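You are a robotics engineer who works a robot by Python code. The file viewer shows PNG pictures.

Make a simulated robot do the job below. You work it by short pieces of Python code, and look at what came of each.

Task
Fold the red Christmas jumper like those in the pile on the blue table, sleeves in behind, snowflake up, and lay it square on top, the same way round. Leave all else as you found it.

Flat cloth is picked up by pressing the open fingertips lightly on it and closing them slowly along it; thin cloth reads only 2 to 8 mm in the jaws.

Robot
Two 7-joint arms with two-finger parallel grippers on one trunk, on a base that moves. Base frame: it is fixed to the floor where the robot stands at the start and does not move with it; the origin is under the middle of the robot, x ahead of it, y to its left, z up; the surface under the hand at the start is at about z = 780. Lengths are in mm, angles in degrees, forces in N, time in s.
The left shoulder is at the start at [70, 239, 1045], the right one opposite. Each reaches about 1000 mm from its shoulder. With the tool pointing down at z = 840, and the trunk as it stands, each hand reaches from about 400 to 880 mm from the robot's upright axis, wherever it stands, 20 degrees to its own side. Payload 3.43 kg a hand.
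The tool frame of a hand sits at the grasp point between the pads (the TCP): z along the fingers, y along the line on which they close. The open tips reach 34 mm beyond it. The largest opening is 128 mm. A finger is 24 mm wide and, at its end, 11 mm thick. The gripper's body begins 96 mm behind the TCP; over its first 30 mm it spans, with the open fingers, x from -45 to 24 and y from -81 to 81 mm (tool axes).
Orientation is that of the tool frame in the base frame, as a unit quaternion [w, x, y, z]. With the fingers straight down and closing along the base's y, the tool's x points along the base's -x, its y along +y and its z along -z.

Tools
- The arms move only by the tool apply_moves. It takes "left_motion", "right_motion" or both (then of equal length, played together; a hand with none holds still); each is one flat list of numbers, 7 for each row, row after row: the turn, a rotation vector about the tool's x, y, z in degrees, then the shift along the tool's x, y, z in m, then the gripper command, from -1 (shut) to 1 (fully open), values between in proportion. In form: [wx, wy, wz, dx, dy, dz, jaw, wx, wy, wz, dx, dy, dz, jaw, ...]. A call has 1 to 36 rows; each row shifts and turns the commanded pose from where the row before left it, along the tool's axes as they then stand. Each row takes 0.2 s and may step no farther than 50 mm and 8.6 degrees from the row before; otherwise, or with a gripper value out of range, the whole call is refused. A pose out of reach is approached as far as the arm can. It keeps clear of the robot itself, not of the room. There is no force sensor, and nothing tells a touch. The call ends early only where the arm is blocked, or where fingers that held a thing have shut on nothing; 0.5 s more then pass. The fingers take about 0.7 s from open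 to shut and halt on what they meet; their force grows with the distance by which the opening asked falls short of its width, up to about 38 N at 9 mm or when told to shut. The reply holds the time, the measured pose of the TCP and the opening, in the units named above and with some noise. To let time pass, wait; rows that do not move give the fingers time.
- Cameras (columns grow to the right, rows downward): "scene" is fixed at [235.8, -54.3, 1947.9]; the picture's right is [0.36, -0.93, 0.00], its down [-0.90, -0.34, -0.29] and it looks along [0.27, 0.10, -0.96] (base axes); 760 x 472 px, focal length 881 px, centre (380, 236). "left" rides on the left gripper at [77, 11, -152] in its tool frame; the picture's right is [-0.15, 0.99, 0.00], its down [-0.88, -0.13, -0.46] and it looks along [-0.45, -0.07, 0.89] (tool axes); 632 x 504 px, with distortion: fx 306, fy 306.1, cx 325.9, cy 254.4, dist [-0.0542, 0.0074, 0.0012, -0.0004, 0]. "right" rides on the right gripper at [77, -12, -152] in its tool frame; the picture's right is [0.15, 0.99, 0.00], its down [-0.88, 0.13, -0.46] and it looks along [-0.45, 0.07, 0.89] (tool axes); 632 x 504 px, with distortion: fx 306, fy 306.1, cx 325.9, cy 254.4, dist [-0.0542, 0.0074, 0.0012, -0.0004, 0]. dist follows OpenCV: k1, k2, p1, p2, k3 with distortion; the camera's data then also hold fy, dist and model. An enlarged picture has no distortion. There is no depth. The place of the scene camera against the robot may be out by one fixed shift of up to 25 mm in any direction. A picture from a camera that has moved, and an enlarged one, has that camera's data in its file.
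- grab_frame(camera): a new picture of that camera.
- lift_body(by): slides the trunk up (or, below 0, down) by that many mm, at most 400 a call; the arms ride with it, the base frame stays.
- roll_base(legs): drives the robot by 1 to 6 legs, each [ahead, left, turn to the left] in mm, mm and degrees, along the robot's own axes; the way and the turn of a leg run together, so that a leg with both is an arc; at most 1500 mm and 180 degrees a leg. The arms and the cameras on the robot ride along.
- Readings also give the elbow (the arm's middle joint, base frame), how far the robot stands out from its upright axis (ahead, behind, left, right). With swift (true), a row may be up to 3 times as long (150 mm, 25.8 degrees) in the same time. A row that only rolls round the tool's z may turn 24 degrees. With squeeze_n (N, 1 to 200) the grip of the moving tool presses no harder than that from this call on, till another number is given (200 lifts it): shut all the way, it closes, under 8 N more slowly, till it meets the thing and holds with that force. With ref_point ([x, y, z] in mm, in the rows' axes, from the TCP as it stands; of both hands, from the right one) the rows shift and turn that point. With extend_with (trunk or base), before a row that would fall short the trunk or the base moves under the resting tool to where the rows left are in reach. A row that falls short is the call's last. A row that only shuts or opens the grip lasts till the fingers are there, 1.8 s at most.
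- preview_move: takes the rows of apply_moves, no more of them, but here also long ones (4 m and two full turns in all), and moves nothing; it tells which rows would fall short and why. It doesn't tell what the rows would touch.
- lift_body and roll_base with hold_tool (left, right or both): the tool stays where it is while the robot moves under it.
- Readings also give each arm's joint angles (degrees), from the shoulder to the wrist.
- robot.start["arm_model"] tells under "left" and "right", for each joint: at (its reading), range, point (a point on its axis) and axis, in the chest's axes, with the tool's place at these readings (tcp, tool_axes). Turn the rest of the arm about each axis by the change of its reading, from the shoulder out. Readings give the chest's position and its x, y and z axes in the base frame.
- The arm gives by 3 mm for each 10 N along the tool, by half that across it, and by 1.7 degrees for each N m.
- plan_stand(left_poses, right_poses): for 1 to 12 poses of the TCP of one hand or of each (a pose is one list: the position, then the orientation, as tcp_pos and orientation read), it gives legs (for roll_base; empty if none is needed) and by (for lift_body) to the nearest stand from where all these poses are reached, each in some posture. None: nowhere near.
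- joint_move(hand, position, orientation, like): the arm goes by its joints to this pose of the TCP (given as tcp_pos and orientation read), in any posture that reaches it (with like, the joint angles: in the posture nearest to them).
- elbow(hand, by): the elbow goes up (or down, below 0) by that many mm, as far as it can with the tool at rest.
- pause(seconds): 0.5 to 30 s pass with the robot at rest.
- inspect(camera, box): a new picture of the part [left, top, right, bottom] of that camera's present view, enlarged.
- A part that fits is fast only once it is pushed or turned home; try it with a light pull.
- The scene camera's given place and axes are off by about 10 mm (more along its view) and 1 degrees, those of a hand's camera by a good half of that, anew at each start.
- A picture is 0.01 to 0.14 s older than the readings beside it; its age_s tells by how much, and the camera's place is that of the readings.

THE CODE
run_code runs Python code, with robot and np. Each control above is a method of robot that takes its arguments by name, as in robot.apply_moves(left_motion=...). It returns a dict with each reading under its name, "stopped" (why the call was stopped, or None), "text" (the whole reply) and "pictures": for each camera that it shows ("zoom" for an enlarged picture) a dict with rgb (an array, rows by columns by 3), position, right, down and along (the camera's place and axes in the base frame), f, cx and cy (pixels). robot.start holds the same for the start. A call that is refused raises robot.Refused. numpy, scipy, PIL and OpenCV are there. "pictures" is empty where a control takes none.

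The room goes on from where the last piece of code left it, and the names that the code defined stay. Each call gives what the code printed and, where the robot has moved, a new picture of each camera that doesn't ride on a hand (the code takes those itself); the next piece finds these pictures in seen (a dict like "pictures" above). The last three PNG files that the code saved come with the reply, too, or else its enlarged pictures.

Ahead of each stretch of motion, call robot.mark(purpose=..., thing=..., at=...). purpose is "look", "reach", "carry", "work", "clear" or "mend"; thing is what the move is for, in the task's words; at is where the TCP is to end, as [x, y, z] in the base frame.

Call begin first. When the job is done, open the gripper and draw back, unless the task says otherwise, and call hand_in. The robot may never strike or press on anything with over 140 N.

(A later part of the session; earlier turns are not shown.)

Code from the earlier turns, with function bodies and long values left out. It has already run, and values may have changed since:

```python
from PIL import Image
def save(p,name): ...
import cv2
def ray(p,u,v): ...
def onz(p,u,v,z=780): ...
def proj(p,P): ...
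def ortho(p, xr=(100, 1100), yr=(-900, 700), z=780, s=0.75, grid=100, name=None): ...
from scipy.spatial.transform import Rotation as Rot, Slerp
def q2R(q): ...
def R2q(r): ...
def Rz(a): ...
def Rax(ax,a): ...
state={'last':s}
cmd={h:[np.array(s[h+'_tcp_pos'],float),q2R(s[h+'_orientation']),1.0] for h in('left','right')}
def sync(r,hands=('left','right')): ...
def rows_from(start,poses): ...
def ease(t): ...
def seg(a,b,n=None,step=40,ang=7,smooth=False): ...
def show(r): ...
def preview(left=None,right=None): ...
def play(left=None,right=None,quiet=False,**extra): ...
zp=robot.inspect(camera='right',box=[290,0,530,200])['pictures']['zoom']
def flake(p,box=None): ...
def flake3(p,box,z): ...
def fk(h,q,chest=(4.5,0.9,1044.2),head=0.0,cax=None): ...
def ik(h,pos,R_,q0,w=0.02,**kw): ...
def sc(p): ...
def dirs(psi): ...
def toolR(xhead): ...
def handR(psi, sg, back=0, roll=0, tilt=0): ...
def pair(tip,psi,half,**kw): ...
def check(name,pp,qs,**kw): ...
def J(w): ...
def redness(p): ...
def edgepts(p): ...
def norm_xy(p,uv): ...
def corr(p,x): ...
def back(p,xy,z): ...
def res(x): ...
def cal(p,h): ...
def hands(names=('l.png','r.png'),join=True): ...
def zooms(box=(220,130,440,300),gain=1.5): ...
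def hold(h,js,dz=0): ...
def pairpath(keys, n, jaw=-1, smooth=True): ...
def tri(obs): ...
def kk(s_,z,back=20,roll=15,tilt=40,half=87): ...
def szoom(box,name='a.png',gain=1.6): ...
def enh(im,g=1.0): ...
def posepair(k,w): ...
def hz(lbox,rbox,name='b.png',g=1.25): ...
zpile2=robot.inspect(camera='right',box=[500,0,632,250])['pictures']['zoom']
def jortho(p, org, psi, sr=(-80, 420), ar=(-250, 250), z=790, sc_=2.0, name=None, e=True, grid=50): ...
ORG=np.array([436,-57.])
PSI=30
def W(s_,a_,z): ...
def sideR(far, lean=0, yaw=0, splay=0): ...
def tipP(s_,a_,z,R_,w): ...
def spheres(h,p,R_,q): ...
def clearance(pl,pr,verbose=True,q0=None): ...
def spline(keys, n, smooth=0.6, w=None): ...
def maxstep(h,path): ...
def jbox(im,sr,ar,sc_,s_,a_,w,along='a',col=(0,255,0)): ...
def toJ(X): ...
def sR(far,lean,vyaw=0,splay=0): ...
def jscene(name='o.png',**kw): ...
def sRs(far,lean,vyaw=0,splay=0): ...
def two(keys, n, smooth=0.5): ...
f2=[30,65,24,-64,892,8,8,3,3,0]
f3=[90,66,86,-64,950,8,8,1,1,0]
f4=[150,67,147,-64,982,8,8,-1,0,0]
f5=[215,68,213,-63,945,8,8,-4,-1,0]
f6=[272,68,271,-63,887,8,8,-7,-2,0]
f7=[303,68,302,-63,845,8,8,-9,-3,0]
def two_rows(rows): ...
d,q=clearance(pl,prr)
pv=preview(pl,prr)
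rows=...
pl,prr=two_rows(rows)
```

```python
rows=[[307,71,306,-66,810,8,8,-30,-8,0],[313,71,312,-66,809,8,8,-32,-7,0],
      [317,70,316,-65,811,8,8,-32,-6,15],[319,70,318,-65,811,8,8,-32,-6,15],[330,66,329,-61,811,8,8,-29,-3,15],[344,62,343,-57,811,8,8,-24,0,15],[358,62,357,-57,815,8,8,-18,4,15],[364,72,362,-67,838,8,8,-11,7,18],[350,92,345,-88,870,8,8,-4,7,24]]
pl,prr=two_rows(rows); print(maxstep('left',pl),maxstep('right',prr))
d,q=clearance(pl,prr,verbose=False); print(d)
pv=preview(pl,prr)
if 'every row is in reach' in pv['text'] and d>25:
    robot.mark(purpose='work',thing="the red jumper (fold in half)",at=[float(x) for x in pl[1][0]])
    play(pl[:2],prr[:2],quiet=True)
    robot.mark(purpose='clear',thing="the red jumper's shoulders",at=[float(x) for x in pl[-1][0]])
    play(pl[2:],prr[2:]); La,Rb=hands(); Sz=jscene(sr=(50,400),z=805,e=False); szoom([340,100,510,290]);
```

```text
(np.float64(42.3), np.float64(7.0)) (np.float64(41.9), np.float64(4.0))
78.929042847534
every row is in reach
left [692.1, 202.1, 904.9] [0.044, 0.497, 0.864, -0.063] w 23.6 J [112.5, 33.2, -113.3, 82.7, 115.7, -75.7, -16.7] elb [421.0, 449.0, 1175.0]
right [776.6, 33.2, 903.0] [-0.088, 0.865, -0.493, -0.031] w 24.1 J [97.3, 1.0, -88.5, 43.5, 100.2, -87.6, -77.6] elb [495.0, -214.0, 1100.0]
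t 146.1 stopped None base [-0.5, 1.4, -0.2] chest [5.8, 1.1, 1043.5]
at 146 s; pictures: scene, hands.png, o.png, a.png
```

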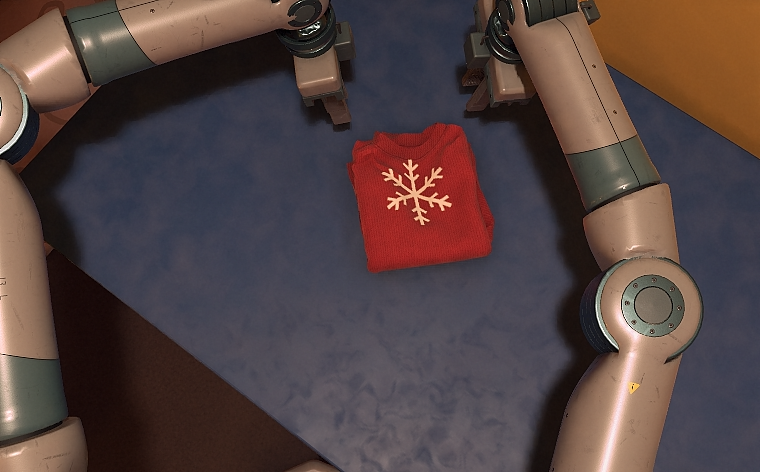

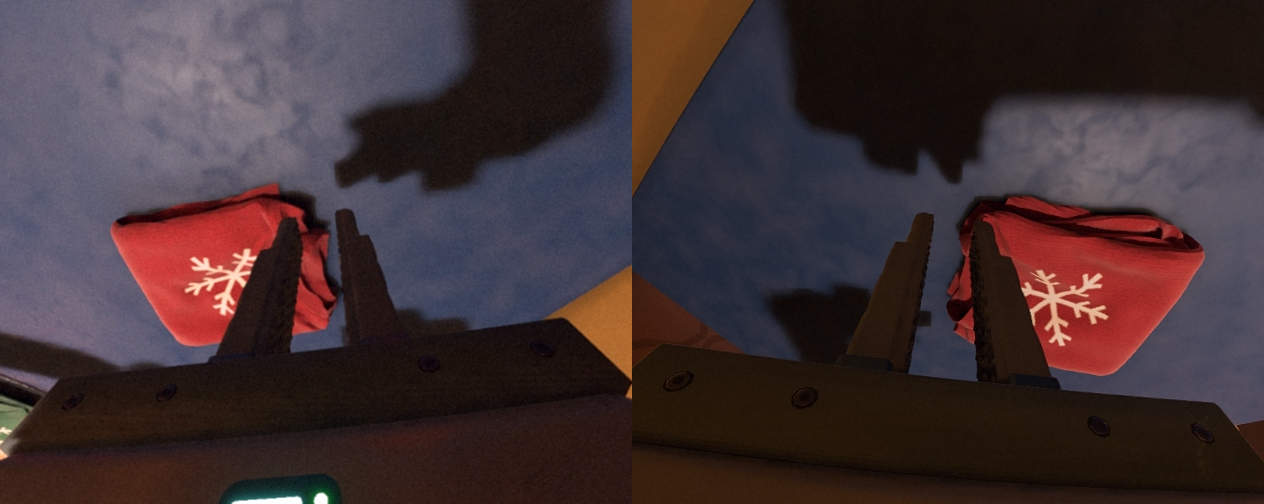

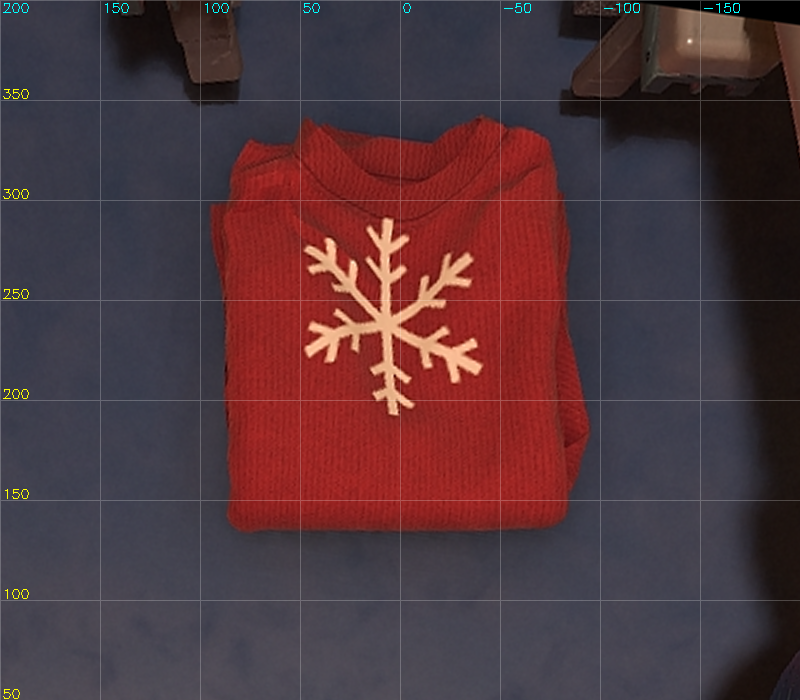

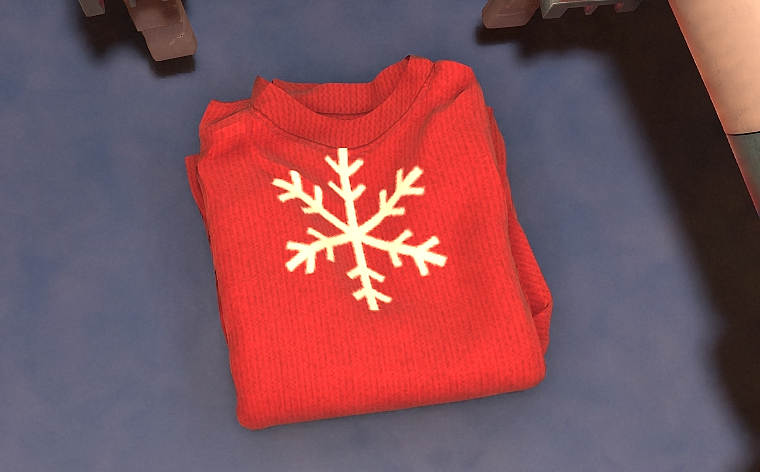

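```python
b=robot.inspect(camera='left',box=[100,160,350,360])['pictures']['zoom']
c=robot.inspect(camera='right',box=[305,170,585,390])['pictures']['zoom']
Image.fromarray(np.clip(np.hstack([b['rgb']*1.25,c['rgb']*1.6]),0,255).astype(np.uint8)).save('b.png')
Lx,Rx,Sx=cal(La,'left'),cal(Rb,'right'),cal(seen['scene'],'scene')
print(toJ(tri([(Lx,(224,278)),(Rx,(420,302)),(Sx,(415,194))])[0]),tri([(Lx,(224,278)),(Rx,(420,302)),(Sx,(415,194))])[1])
# plane-sweep stereo between the two hand cameras
def sweep(pa,pb,org,psi,sr,ar,zs,sc_=1.5,win=15):
    cs=[]
    for z in zs:
        eb,ea=dirs(psi); ss=np.arange(sr[1],sr[0],-1/sc_); aa=np.arange(ar[1],ar[0],-1/sc_)
        S_,A_=np.meshgrid(ss,aa,indexing='ij'); P=np.array([org[0],org[1],z])+S_[...,None]*eb+A_[...,None]*ea; ims=[]
        for p in(pa,pb):
            uv=np.nan_to_num(proj(p,P),nan=-10).astype(np.float32); f=p['rgb'].astype(np.float32); g=f[...,1]/(f[...,0]+10)
            ims.append(cv2.remap(g,uv[...,0],uv[...,1],cv2.INTER_LINEAR))
        cs.append(cv2.blur((ims[0]-ims[1])**2,(win,win)))
    return np.array(cs),ss,aa
zs=np.arange(790,840,1.); cs,ss,aa=sweep(cal(c,'right'),Sz,ORG,PSI,(180,300),(-55,65),zs,win=25)
Z=zs[cs.argmin(0)]
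for s_,a_ in[(200,3),(220,-30),(225,40),(237,6),(265,-27),(270,40),(280,6)]:
    print(s_,a_,Z[np.abs(ss-s_).argmin(),np.abs(aa-a_).argmin()])
a1=jortho(cal(b,'left'),ORG,PSI,sr=(110,360),ar=(-10,120),z=785,sc_=3,grid=25,e=False)
a2=jortho(cal(c,'right'),ORG,PSI,sr=(110,360),ar=(-120,10),z=785,sc_=3,grid=25,e=False)
Image.fromarray(np.clip(np.hstack([a1*1.25,a2*1.6]),0,255).astype(np.uint8)).save('o.png')
```

```text
[236.1   7.8 807.6] [4.6, 3.7, 1.4]
200 3 790.0
220 -30 812.0
225 40 822.0
237 6 803.0
265 -27 814.0
270 40 838.0
280 6 828.0
at 146 s; pictures: b.png, o.png
```

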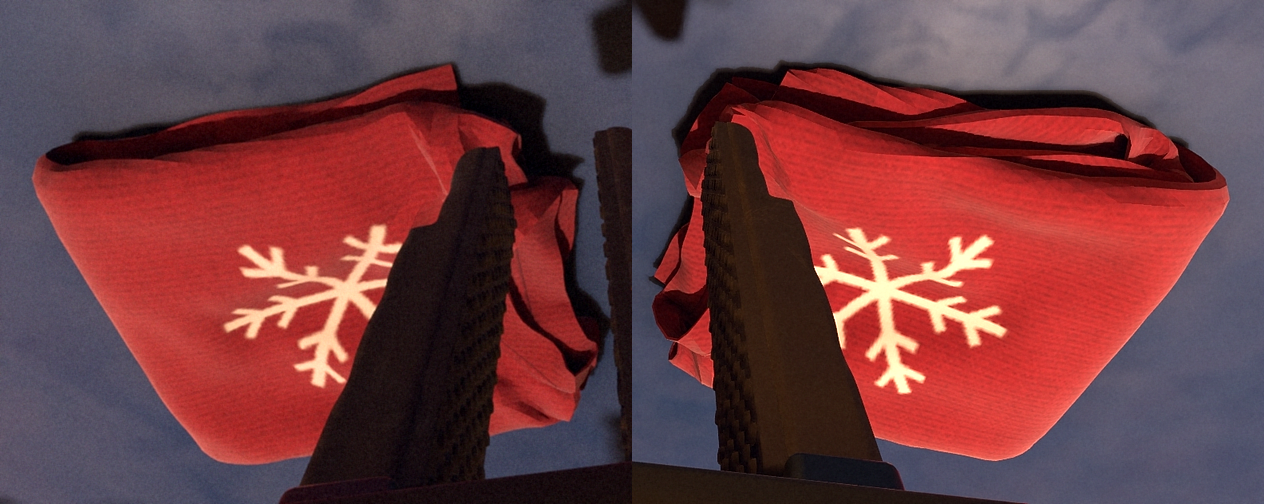

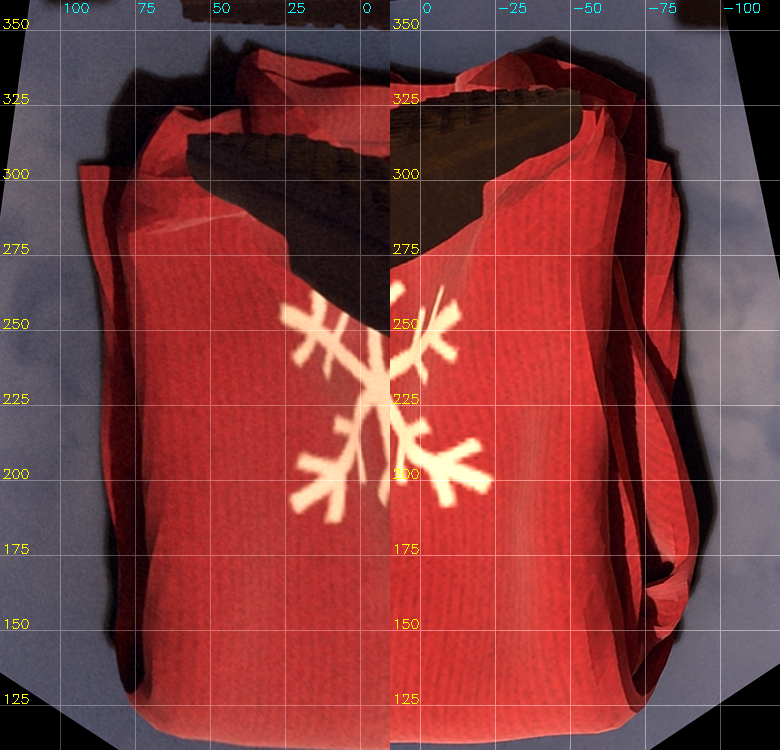

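```python
P1=cal(zp,'right')
print(flake3(P1,[90,70,340,320],826))
a1=jortho(P1,(293,-436),70.7,sr=(-130,130),ar=(-130,130),z=822,sc_=2.5,grid=25,e=False)
a2=jortho(cal(zpile2,'right'),(293,-436),70.7,sr=(-130,130),ar=(-130,130),z=822,sc_=2.5,grid=25,e=False)
Image.fromarray(np.clip(np.hstack([a1*1.3,a2*1.3]),0,255).astype(np.uint8)).save('o.png')
def carry(c,psi,z,half=62,lean=22,wl=0,wr=0,hl=None,hr=None):
    eb,ea=dirs(psi); out=[]
    for sg,w,hh in((1,wl,hl),(-1,wr,hr)):
        R_=Rax(eb,-sg*lean)*toolR(psi+(0 if sg>0 else 180)); t=np.array([c[0],c[1],z])+sg*(half if hh is None else hh)*ea
        out.append((t-R_.apply([0,0,34]),R_,J(w) if w>0 else -1.0))
    return out
c_pk=W(234,0,0)[:2]; print(c_pk)
q0=[np.array(state['last']['left_joint angles']),np.array(state['last']['right_joint angles'])]
q0[0][6]=-100;q0[1][6]=10
pk=carry(c_pk,30,790,70); _,q1=clearance([pk[0]],[pk[1]],q0=q0)
for bx,by,h in[(-240,-330,0),(-200,-330,0),(-200,-400,0),(-240,-280,-10),(-200,-480,10)]:
    c=Rz(-h).apply([293-bx,-436-by,0])[:2]; print('base',bx,by,h,'rel',c.round())
    A=[carry(c,70.7-h,900),carry(c,70.7-h,835,lean=30),carry(c,70.7-h,850,half=105,lean=30)]
    clearance([x[0] for x in A],[x[1] for x in A],q0=[x.copy() for x in q1])
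pp=[carry((293,-436),70.7,z,half=hf,lean=ln) for z,hf,ln in((920,62,22),(835,62,30),(850,105,30))]
ps=robot.plan_stand(left_poses=[[float(v) for v in list(p[0][0])+R2q(p[0][1])] for p in pp],right_poses=[[float(v) for v in list(p[1][0])+R2q(p[1][1])] for p in pp]); print(ps['text'])
```

```text
(array([ 271.9, -456. ]), np.float64(34.09), np.float64(55.8), np.float64(11.1))
[638.64994449  60.        ]
0 gap 81 err [0. 0.] [ 106.   41. -112.  113.   93.  -53.  -80.] [ 88.  17. -87.  69. 108. -84.  21.] low 879
base -240 -330 0 rel [ 533. -106.]
0 gap 65 err [0. 0.] [ 124.    6. -105.  122.   92.  -65.    6.] [  95.   27.  -82.   80.  115. -107.  -12.] low 989
1 gap 72 err [0. 0.] [ 117.    3. -109.  129.   70.  -69.   23.] [  89.   26.  -83.   74.  116. -106.  -17.] low 907
2 gap 158 err [0. 0.] [ 120.    3. -107.  136.   72.  -71.   29.] [  91.   22.  -84.   62.  114. -110.  -25.] low 922
base -200 -330 0 rel [ 493. -106.]
0 gap 65 err [0. 0.] [ 126.    5. -103.  127.   92.  -66.   13.] [  95.   31.  -81.   90.  117. -104.   -6.] low 989
1 gap 72 err [0. 0.] [ 119.    0. -108.  134.   70.  -70.   31.] [  88.   30.  -83.   85.  117. -103.  -11.] low 907
2 gap 158 err [0. 0.] [ 122.   -1. -105.  140.   73.  -72.   37.] [  90.   27.  -83.   74.  116. -108.  -18.] low 922
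base -200 -400 0 rel [493. -36.]
0 gap 65 err [0. 0.] [ 126.   15. -104.  135.   90.  -67.   11.] [  95.   23.  -81.   87.  117. -102.   -1.] low 989
1 gap 72 err [4. 0.] [ 116.   11. -107.  142.   68.  -75.   27.] [  88.   22.  -83.   82.  117. -101.   -7.] low 907
2 gap 158 err [30.4  0. ] [106.  11. -93. 142.  78. -89.  24.] [  90.   20.  -83.   71.  117. -105.  -14.] low 922
base -240 -280 -10 rel [552. -61.]
0 gap 65 err [0. 0.] [ 125.    9. -107.  122.   93.  -67.   13.] [  96.   17.  -83.   69.  113. -109.  -22.] low 989
1 gap 72 err [0. 0.] [ 119.    5. -112.  130.   72.  -70.   30.] [  90.   15.  -84.   62.  113. -110.  -28.] low 907
2 gap 150 err [0. 0.] [ 122.    4. -109.  136.   75.  -72.   36.] [  93.    9.  -90.   45.  114. -113.  -39.] low 922
base -200 -480 10 rel [493. -42.]
0 gap 65 err [0. 0.] [ 124.   19. -103.  135.   89.  -65.   -1.] [ 95.  27. -81.  91. 117. -99.   8.] low 989
1 gap 72 err [7.5 0. ] [ 111.   17. -105.  142.   66.  -73.   12.] [ 88.  28. -82.  87. 118. -96.   2.] low 907
2 gap 158 err [36.3  0. ] [ 99.  18. -87. 142.  77. -90.   5.] [  89.   26.  -82.   78.  118. -101.   -4.] low 922
legs: [[-150.0, -300.0, 0.0]]
by: 0.0
at 146 s; pictures: scene, o.png
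```

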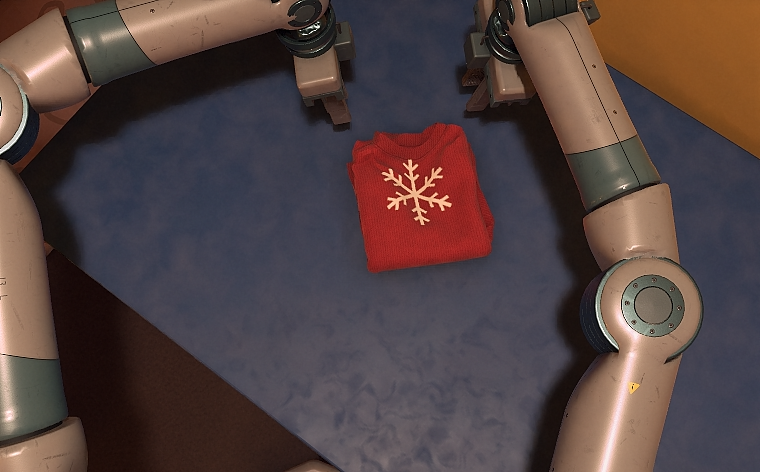

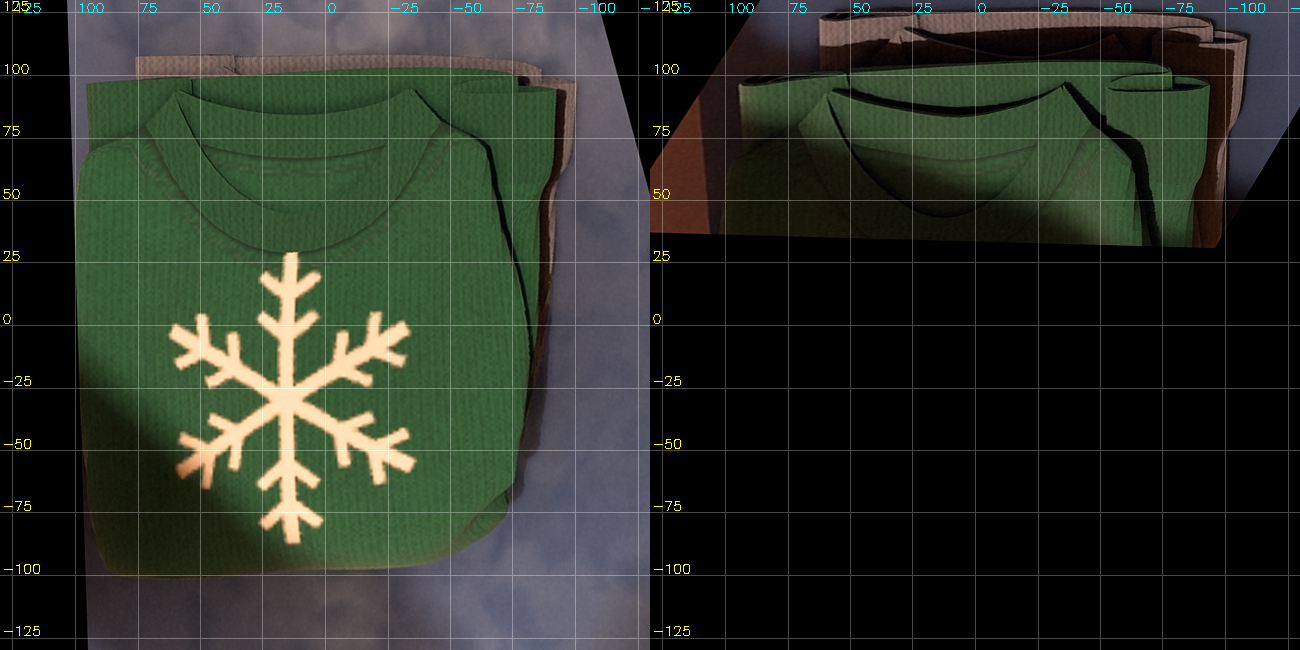

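```python
hv=carry(c_pk,30,845,lean=22,wl=44,wr=44,hl=78,hr=77)
kl=[tuple(cmd['left']),tipP(290,112,872,Rz(48)*sideR(True,0)*Rot.identity(),34),hv[0]]
kr=[tuple(cmd['right']),tipP(285,-108,872,Rz(48)*sideR(False,0),34),hv[1]]
eb,ea=dirs(PSI)
kl[1]=tipP(295,105,870,Rax(eb,-15)*toolR(PSI+45),34); kr[1]=tipP(290,-102,870,Rax(eb,15)*toolR(PSI+225),34)
pl=spline(kl,14,w=[1,1],smooth=0.4); prr=spline(kr,14,w=[1,1],smooth=0.4); print(maxstep('left',pl),maxstep('right',prr))
d,q=clearance(pl,prr,verbose=False); print(d,q[0].round(),q[1].round())
pv=preview(pl,prr)
if 'every row is in reach' in pv['text'] and d>25 and max(maxstep('left',pl)[1],maxstep('right',prr)[1])<8.6:
    robot.mark(purpose='reach',thing="the folded red jumper's two sides",at=[float(x) for x in hv[0][0]])
    play(pl,prr); La,Rb=hands()
    b=robot.inspect(camera='left',box=[200,90,500,350])['pictures']['zoom']; c=robot.inspect(camera='right',box=[200,90,500,350])['pictures']['zoom']
    a1=jortho(cal(b,'left'),ORG,PSI,sr=(110,360),ar=(-10,130),z=788,sc_=3,grid=25,e=False); jbox(a1,(110,360),(-10,130),3,234,69.6,41)
    a2=jortho(cal(c,'right'),ORG,PSI,sr=(110,360),ar=(-130,10),z=788,sc_=3,grid=25,e=False); jbox(a2,(110,360),(-130,10),3,234,-68.6,41)
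    Image.fromarray(np.clip(np.hstack([a1*1.25,a2*1.6]),0,255).astype(np.uint8)).save('o.png')
```

```text
(np.float64(11.4), np.float64(7.9)) (np.float64(10.5), np.float64(8.1))
96.14769636713314 [ 108.   43. -106.  113.   97.  -60.  -82.] [ 95.  17. -90.  67. 114. -85.  20.]
every row is in reach
left [591.9, 137.9, 877.8] [0.186, 0.948, 0.254, 0.051] w 44.7 J [107.7, 43.8, -105.2, 114.4, 96.6, -60.3, -80.5] elb [388.0, 513.0, 1138.0]
right [683.0, -17.6, 876.7] [-0.051, -0.253, 0.949, 0.183] w 43.2 J [94.9, 17.5, -90.5, 68.7, 114.3, -84.6, 20.9] elb [487.0, -337.0, 1081.0]
t 150.4 stopped None base [-0.6, 1.4, -0.2] chest [5.0, 0.8, 1045.2]
at 150 s; pictures: scene, hands.png, o.png
```

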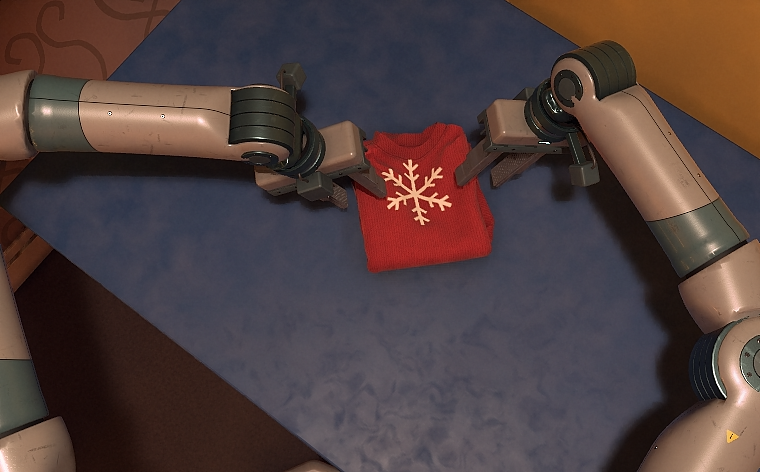

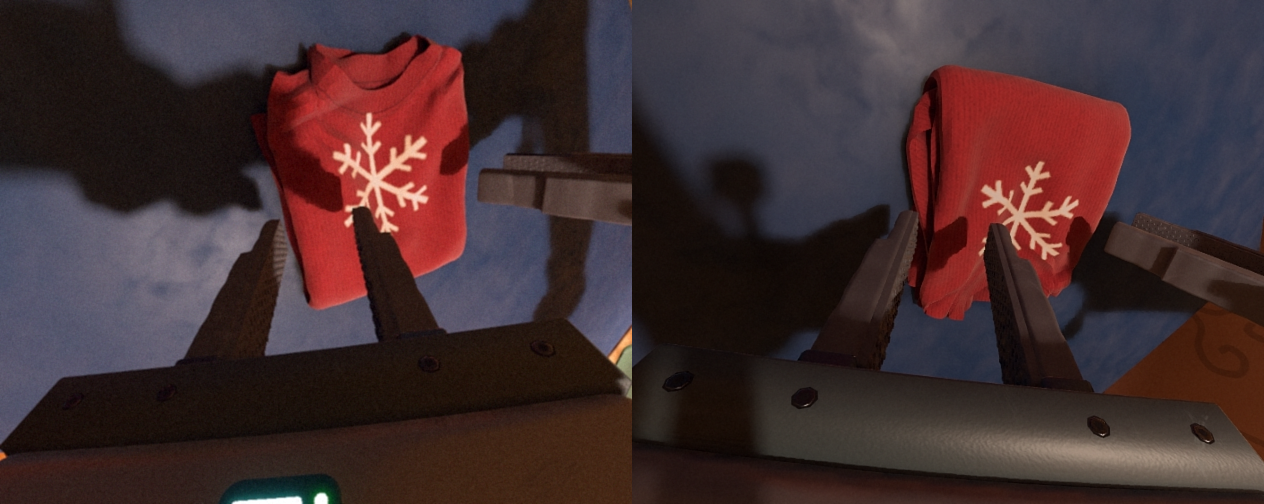

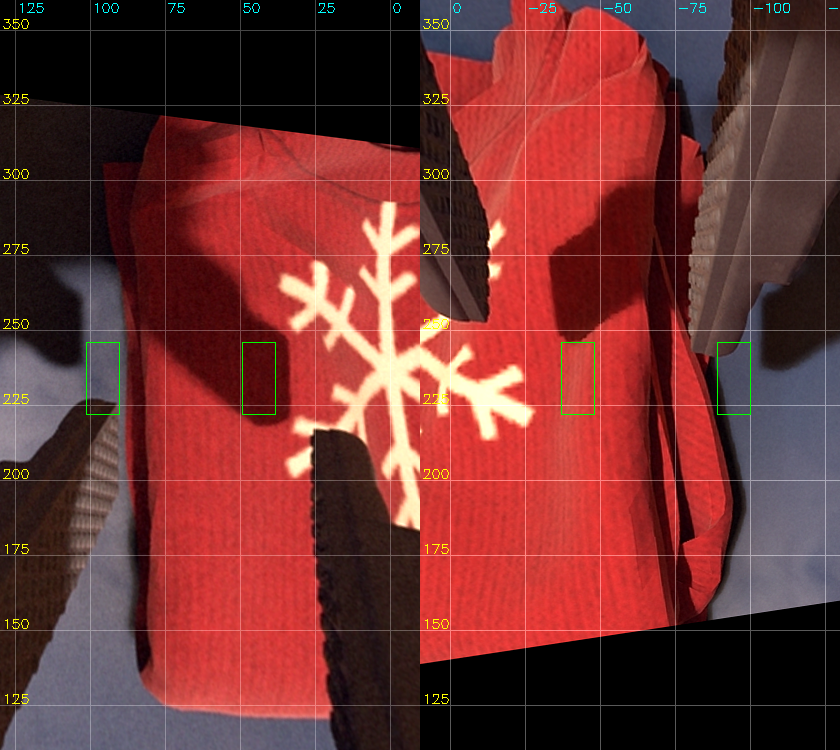

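```python
m=carry(c_pk,30,822,lean=22,wl=44,wr=44,hl=71.5,hr=69.5); g=carry(c_pk,30,793.3,lean=22,wl=44,wr=44,hl=71,hr=69)
pl=spline([tuple(cmd['left']),m[0],g[0]],6); prr=spline([tuple(cmd['right']),m[1],g[1]],6)
robot.mark(purpose='reach',thing="the folded red jumper's two sides",at=[float(x) for x in g[0][0]])
play(pl,prr); print(g[0][0],g[1][0]); La,Rb=hands(); zooms((200,90,480,320),1.5);
```

```text
left [595.7, 132.1, 826.6] [0.187, 0.948, 0.254, 0.051] w 44.7 J [103.4, 42.6, -107.8, 114.2, 90.9, -56.2, -78.8] elb [400.0, 506.0, 1114.0]
right [679.6, -10.5, 825.4] [-0.05, -0.253, 0.949, 0.183] w 43.2 J [91.9, 17.2, -93.2, 69.8, 112.9, -79.9, 20.5] elb [489.0, -335.0, 1057.0]
t 152.5 stopped None base [-0.6, 1.4, -0.2] chest [4.9, 0.7, 1044.9]
[596.7816324  132.51804376 824.82425106] [679.51825657 -10.78599296 824.82425106]
at 154 s; pictures: scene, hands.png, zooms.png
```

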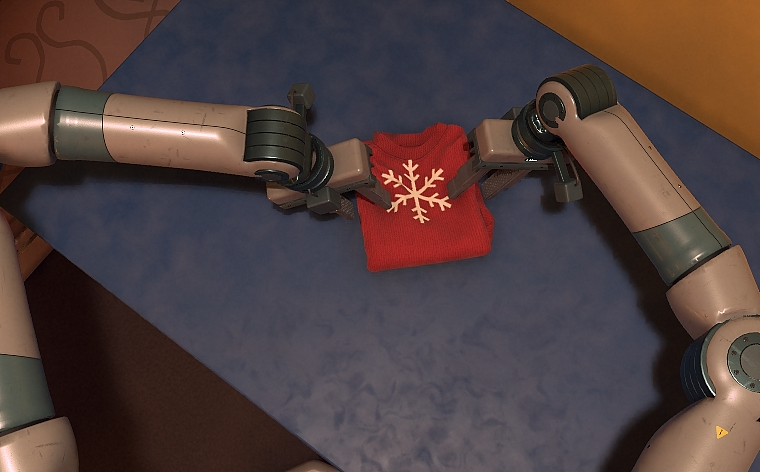

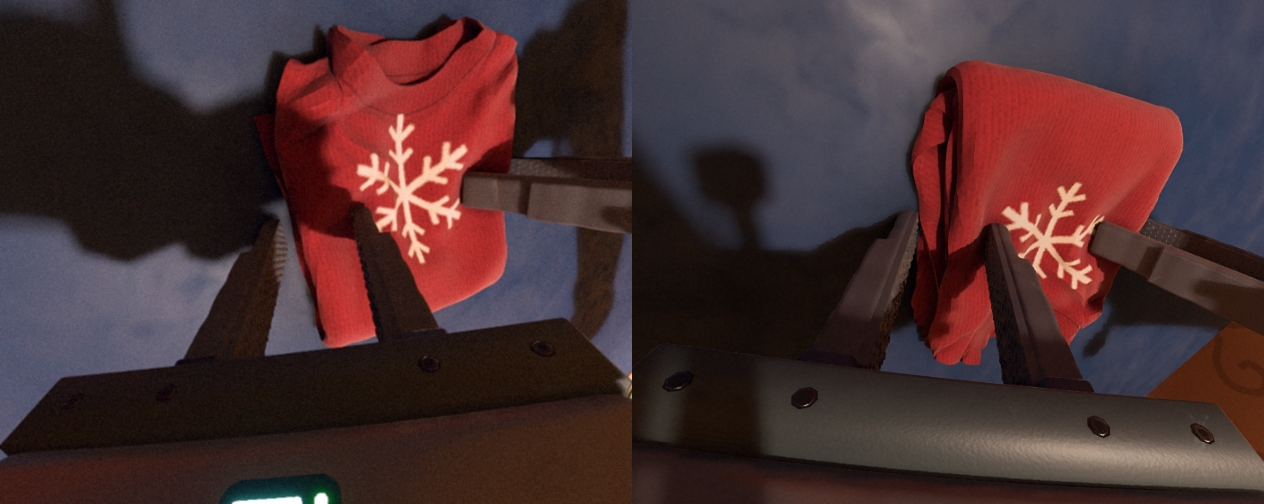

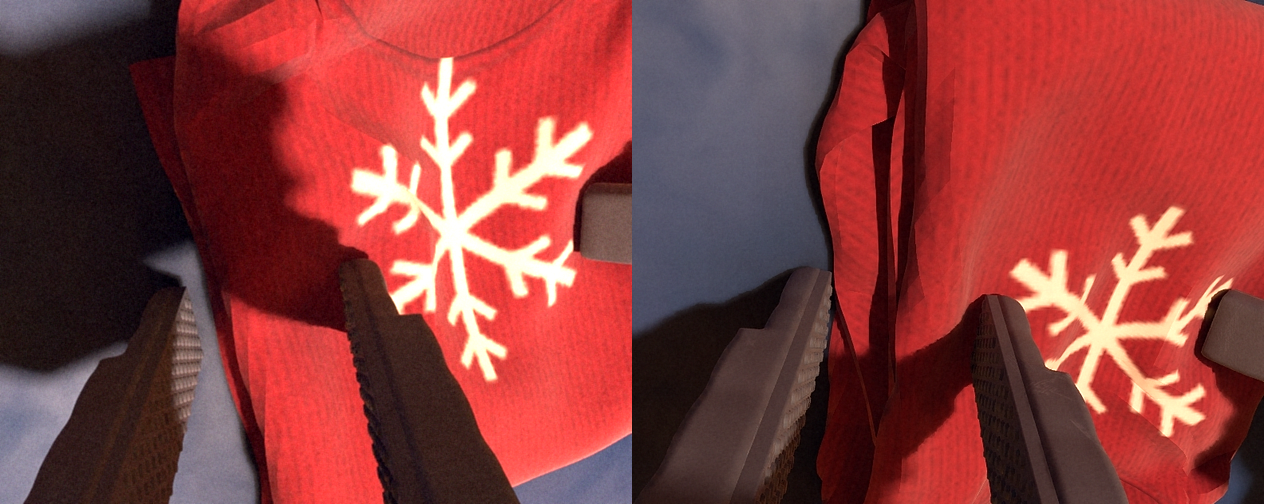

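```python
steps=[(39,791.8,69.4),(34,790.8,67.8),(29,790.0,66.2),(24,789.3,64.7),(19,789.0,63.2),(14,789.2,61.6),(0,789.8,61.0)]
A=[carry(c_pk,30,z,lean=22,wl=w,wr=w,hl=h,hr=h-2) for w,z,h in steps]
play([x[0] for x in A],[x[1] for x in A]); print(A[-1][0][0],A[-1][1][0]); La,Rb=hands(); zooms((200,90,480,320),1.5);
```

```text
left [600.8, 123.8, 824.5] [0.183, 0.948, 0.254, 0.049] w 6.3 J [102.9, 41.0, -107.5, 112.6, 91.2, -56.5, -78.7] elb [407.0, 497.1, 1112.0]
right [674.7, -1.0, 824.6] [-0.051, -0.253, 0.947, 0.189] w 7.3 J [91.4, 16.7, -92.7, 70.2, 112.9, -79.4, 21.2] elb [490.0, -331.0, 1054.0]
t 160.2 stopped None base [-0.6, 1.4, -0.2] chest [3.8, 0.9, 1045.0]
[601.7816324  123.85778973 821.32425106] [674.51825657  -2.12573892 821.32425106]
at 160 s; pictures: scene, hands.png, zooms.png
```

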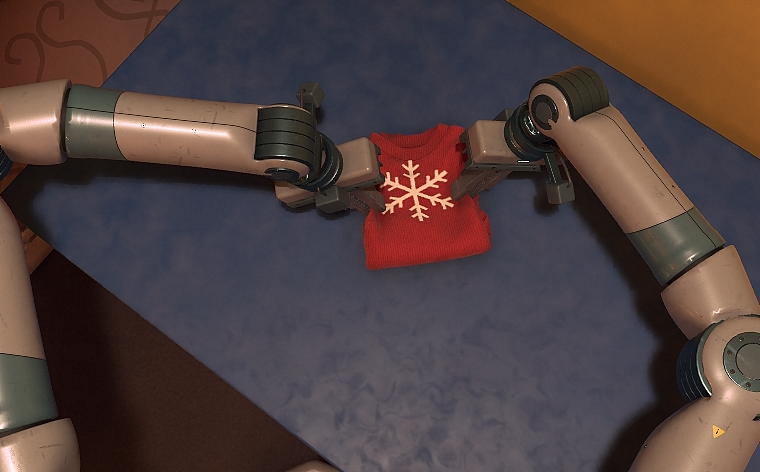

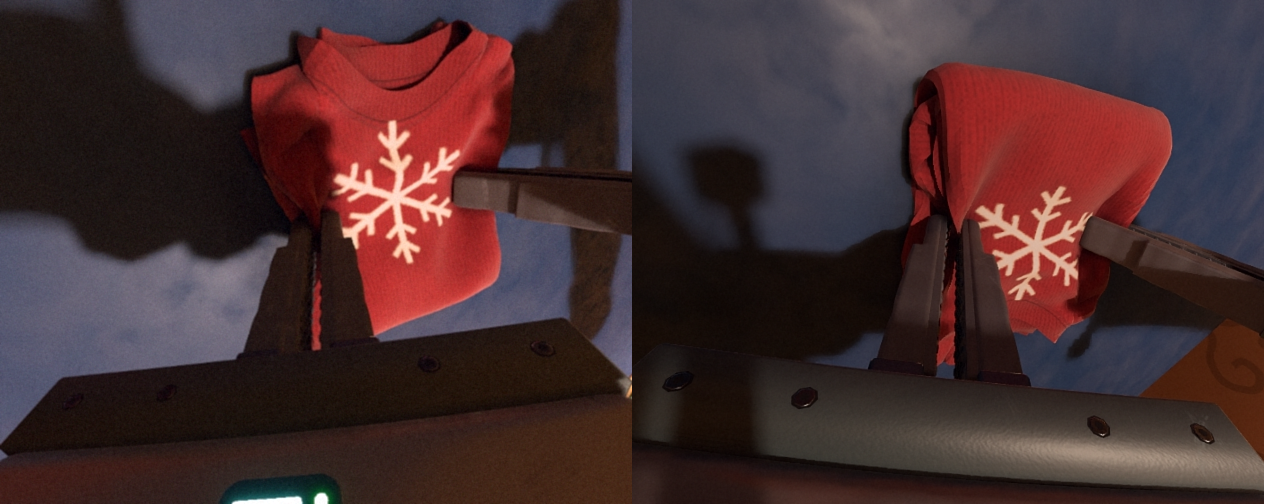

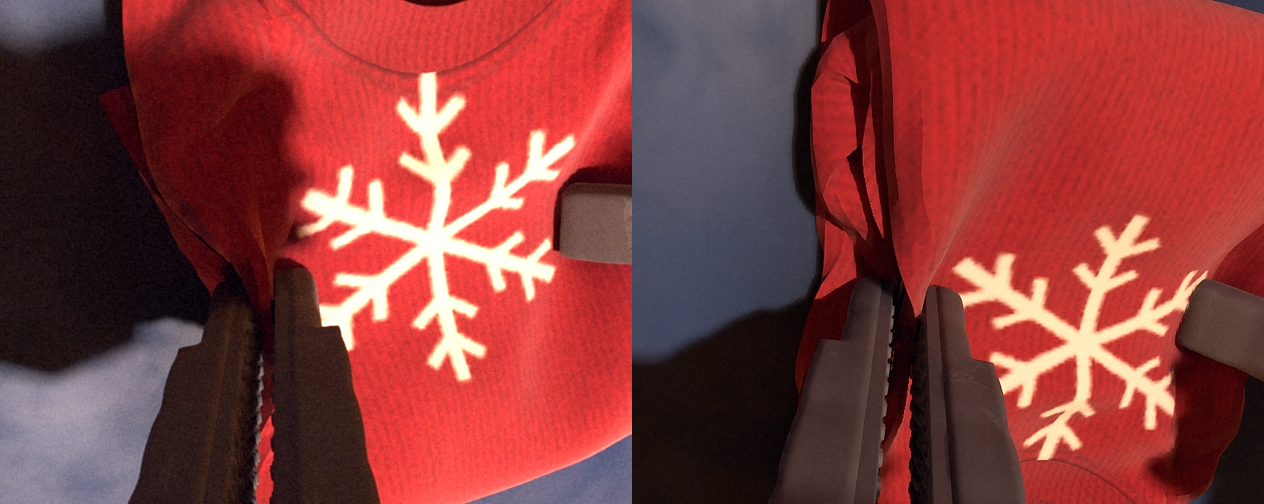

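```python
A=[carry(c_pk,30,z,lean=22,hl=61,hr=59) for z in(795,803,813,823,830)]
robot.mark(purpose='carry',thing="the folded red jumper",at=[float(x) for x in A[-1][0][0]])
play([x[0] for x in A],[x[1] for x in A]); La,Rb=hands(); zooms((200,40,520,360),1.5); szoom([340,100,510,290]);
```

```text
left [600.9, 123.7, 862.2] [0.183, 0.949, 0.253, 0.049] w 3.9 J [106.7, 41.1, -106.3, 112.5, 95.7, -59.0, -79.9] elb [401.0, 498.0, 1134.0]
right [674.6, -2.0, 861.2] [-0.05, -0.253, 0.948, 0.186] w 7.0 J [94.1, 16.7, -91.1, 70.4, 113.9, -82.5, 22.6] elb [489.0, -332.0, 1073.0]
t 162.3 stopped None base [-0.6, 1.4, -0.2] chest [5.0, 0.7, 1043.7]
at 162 s; pictures: scene, hands.png, zooms.png, a.png
```

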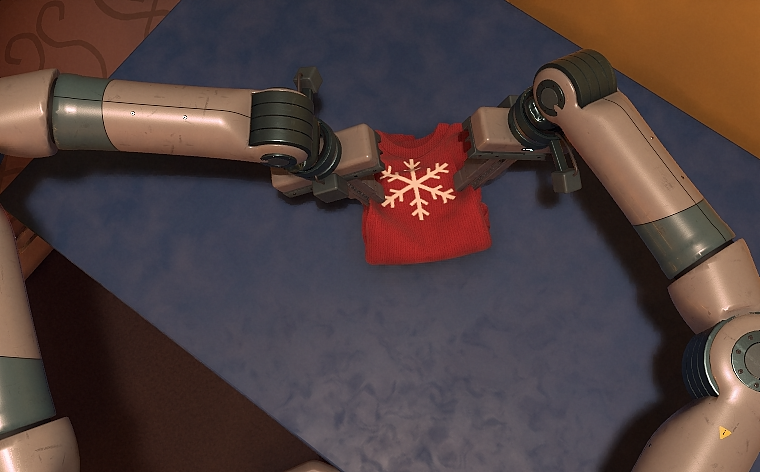

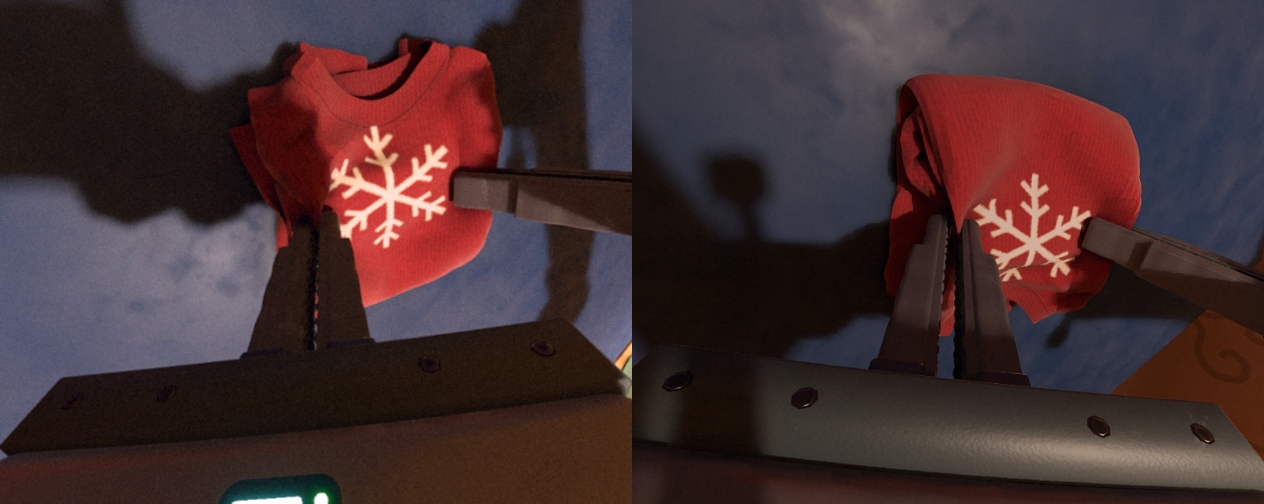

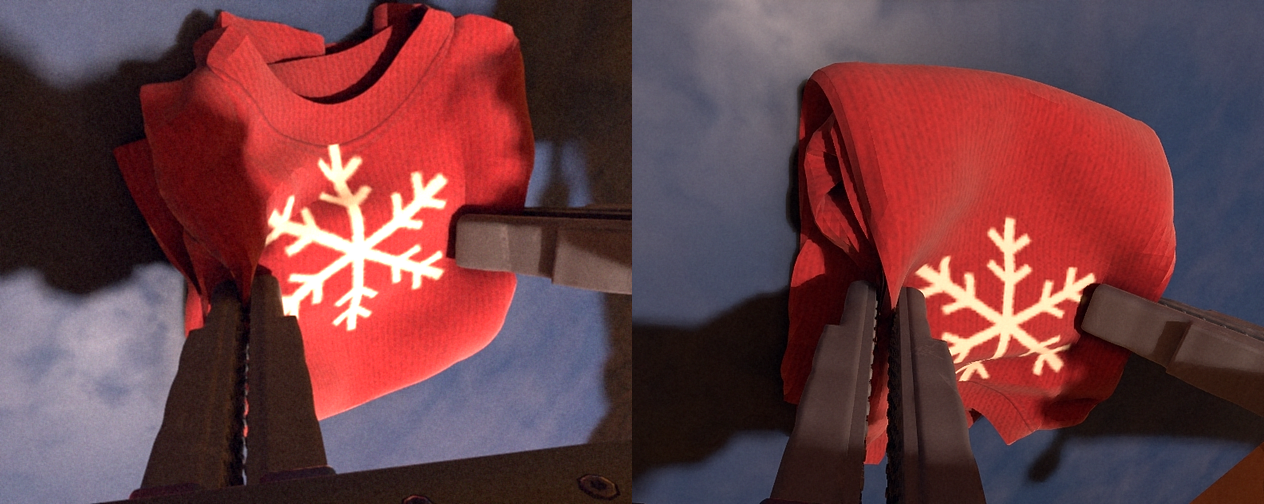

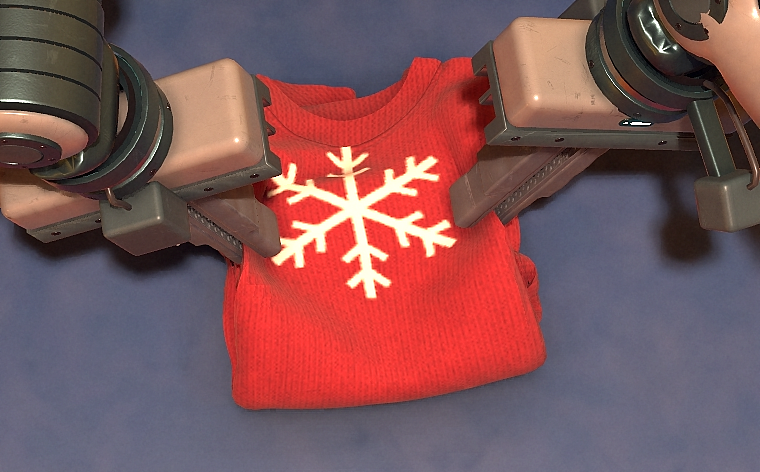

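```python
steps=[(0,820,61,26),(0,809,62,31),(0,802,63,36),(16,805,66,38),(18,806,68,38),(18,806,79,38),(18,806,93,38),(18,810,107,35),(22,828,118,29),(28,852,122,22)]
A=[carry(c_pk,30,z,lean=ln,wl=w,wr=w,hl=h,hr=h-2) for w,z,h,ln in steps]
pl=[x[0] for x in A]; prr=[x[1] for x in A]; print(maxstep('left',pl),maxstep('right',prr))
d,q=clearance(pl,prr,verbose=False); print(d)
pv=preview(pl,prr)
if 'every row is in reach' in pv['text'] and d>25:
    robot.mark(purpose='mend',thing="the folded red jumper (set it back)",at=[float(x) for x in pl[2][0]])
    play(pl[:3],prr[:3],quiet=True)
    robot.mark(purpose='clear',thing="the folded red jumper's sides",at=[float(x) for x in pl[-1][0]])
    play(pl[3:],prr[3:]); La,Rb=hands(); Sz=jscene(sr=(50,400),z=805,e=False); szoom([340,100,510,290]);
```

```text
(np.float64(25.8), np.float64(7.0)) (np.float64(25.8), np.float64(7.0))
64.70634172601825
every row is in reach
left [570.3, 176.3, 884.3] [0.186, 0.948, 0.254, 0.051] w 27.9 J [109.1, 49.9, -105.3, 118.5, 97.4, -61.8, -82.7] elb [356.0, 547.0, 1136.0]
right [705.3, -55.1, 882.9] [-0.049, -0.255, 0.948, 0.185] w 28.2 J [95.3, 19.0, -90.4, 63.9, 115.0, -87.3, 15.0] elb [484.0, -348.0, 1083.0]
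t 165.7 stopped None base [-0.6, 1.4, -0.2] chest [5.0, 0.9, 1045.1]
at 166 s; pictures: scene, hands.png, o.png, a.png
```

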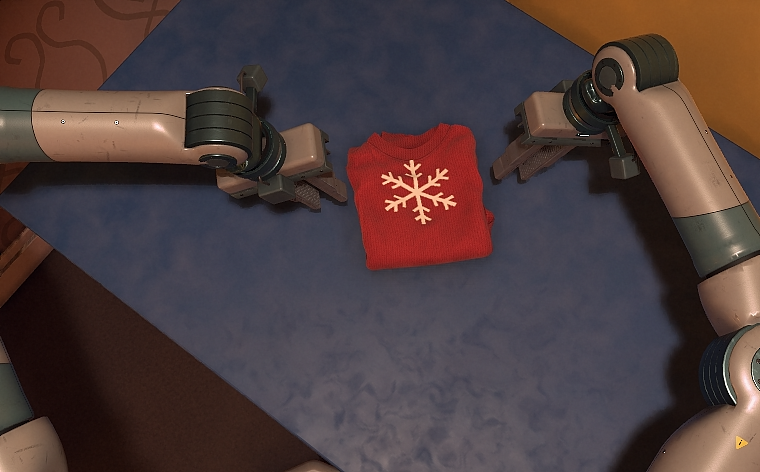

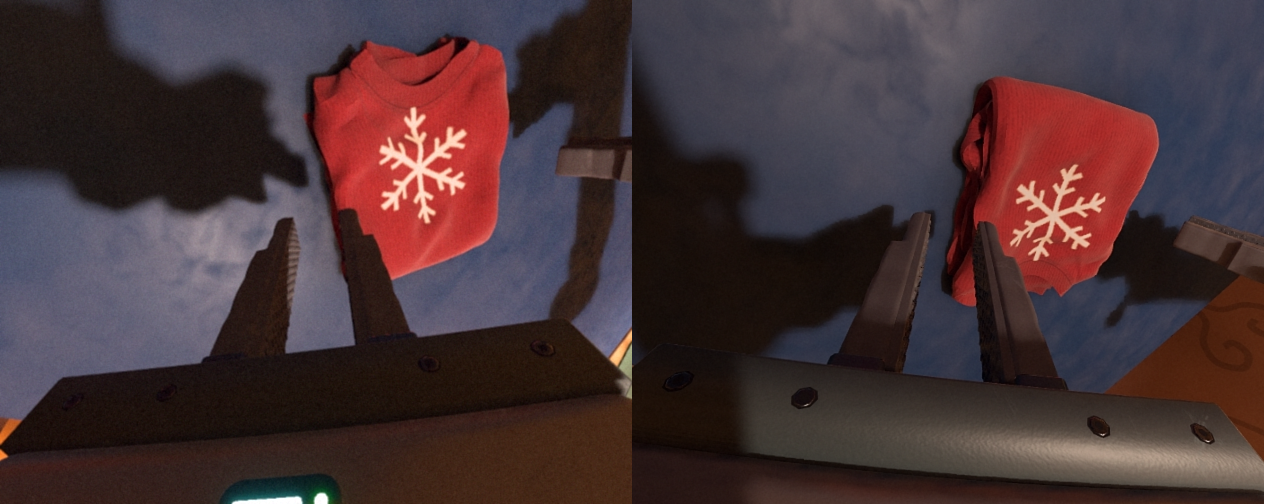

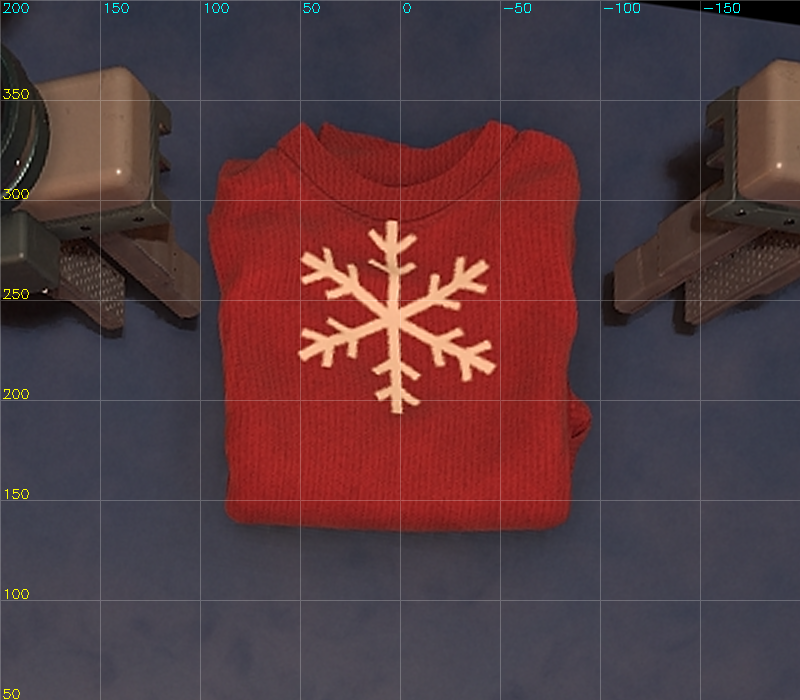

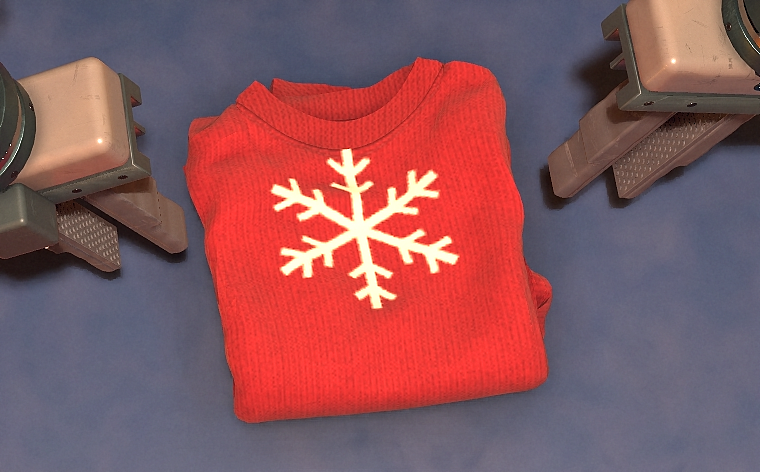

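```python
def fp(c,psi,z,tilt=25,roll=8,half=54,w=0):
    pp=pair([c[0],c[1],z],psi,half,roll=roll,tilt=tilt); j=J(w) if w>0 else -1.0
    return (pp[0][0],pp[0][1],j),(pp[1][0],pp[1][1],j)
PC=np.array([293,-436.]); PH=70.7
def PW(s_,a_=2): eb,ea=dirs(PH); return PC+s_*eb[:2]+a_*ea[:2]
q0=[np.array(state['last']['left_joint angles']),np.array(state['last']['right_joint angles'])]
q0[0][6]=10;q0[1][6]=-50
A=[fp(W(154.5,0,0),30,797,w=54),fp(W(240,0,0),30,930)]
_,q1=clearance([x[0] for x in A],[x[1] for x in A],q0=q0)
for bx,by,h in[(-320,-500,0),(-300,-560,0),(-330,-430,-10),(-280,-480,0)]:
    rel=lambda p:Rz(-h).apply([p[0]-bx,p[1]-by,0])[:2]
    print('base',bx,by,h,rel(PW(85)).round(),rel(PW(-75)).round())
    A=[fp(rel(PW(85)),PH-h,1030,tilt=35),fp(rel(PW(0)),PH-h,925,tilt=30),fp(rel(PW(-75)),PH-h,840,tilt=30),fp(rel(PW(-125)),PH-h,860,tilt=30)]
    clearance([x[0] for x in A],[x[1] for x in A],q0=[x.copy() for x in q1])
```

```text
0 gap 47 err [0. 0.] [ 107.   20. -110.  127.   71.  -82.   48.] [ 88.  33. -89. 117.  73. -70. -36.] low 878
1 gap 47 err [0. 0.] [ 117.   28. -103.  115.   85.  -83.   24.] [ 98.  24. -82.  97.  87. -77. -47.] low 1011
base -320 -500 0 [639. 145.] [586.  -6.]
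0 gap 47 err [0. 0.] [ 129.   19. -108.  105.   99. -104.   55.] [  97.    9.  -68.   68.  102.  -82. -101.] low 1089
1 gap 47 err [0. 0.] [ 120.   11. -108.  109.   98.  -96.   69.] [ 89.  21. -71.  85.  99. -80. -98.] low 996
2 gap 47 err [0. 0.] [ 113.    0. -110.  106.   95.  -93.   79.] [  81.   32.  -72.   96.   96.  -75. -101.] low 911
3 gap 47 err [0. 0.] [ 114.   -6. -107.  102.   99.  -95.   80.] [  82.   38.  -71.  100.   99.  -77. -102.] low 931
base -300 -560 0 [619. 205.] [566.  54.]
0 gap 47 err [0. 0.] [ 131.   27. -109.  113.   98. -104.   54.] [ 98.   4. -69.  67. 101. -79. -97.] low 1089
1 gap 47 err [0. 0.] [ 122.   19. -109.  118.   97.  -96.   70.] [ 90.  15. -73.  85.  97. -78. -93.] low 996
2 gap 47 err [0. 0.] [ 114.    8. -111.  117.   93.  -93.   83.] [ 82.  26. -75.  98.  93. -73. -93.] low 911
3 gap 47 err [0. 0.] [ 115.    2. -108.  113.   98.  -95.   84.] [ 83.  33. -73. 103.  96. -75. -94.] low 931
base -330 -430 -10 [626. 186.] [600.  29.]
0 gap 47 err [0. 0.] [ 130.   21. -110.  105.  103. -106.   61.] [  97.    1.  -66.   57.  104.  -85. -113.] low 1089
1 gap 47 err [0. 0.] [ 121.   13. -110.  107.  101.  -98.   75.] [  89.   13.  -69.   74.  101.  -84. -110.] low 996
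2 gap 47 err [0. 0.] [ 113.    2. -113.  103.   98.  -94.   83.] [  81.   23.  -71.   85.   99.  -80. -113.] low 911
3 gap 47 err [0. 0.] [ 114.   -4. -110.   97.  102.  -96.   83.] [  82.   29.  -69.   89.  101.  -82. -114.] low 931
base -280 -480 0 [599. 125.] [546. -26.]
0 gap 47 err [0. 0.] [ 132.   17. -107.  110.  104. -103.   61.] [ 97.  15. -67.  80. 103. -80. -94.] low 1089
1 gap 47 err [0. 0.] [ 123.    8. -108.  113.  102.  -95.   75.] [ 89.  26. -71.  95. 100. -79. -93.] low 996
2 gap 47 err [0. 0.] [ 116.   -4. -111.  109.   99.  -91.   85.] [ 81.  37. -72. 105.  96. -74. -96.] low 911
3 gap 47 err [0. 0.] [ 117.  -10. -107.  104.  103.  -93.   85.] [ 81.  43. -70. 109. 100. -76. -98.] low 931
at 166 s; pictures: none, as the robot has not moved
```

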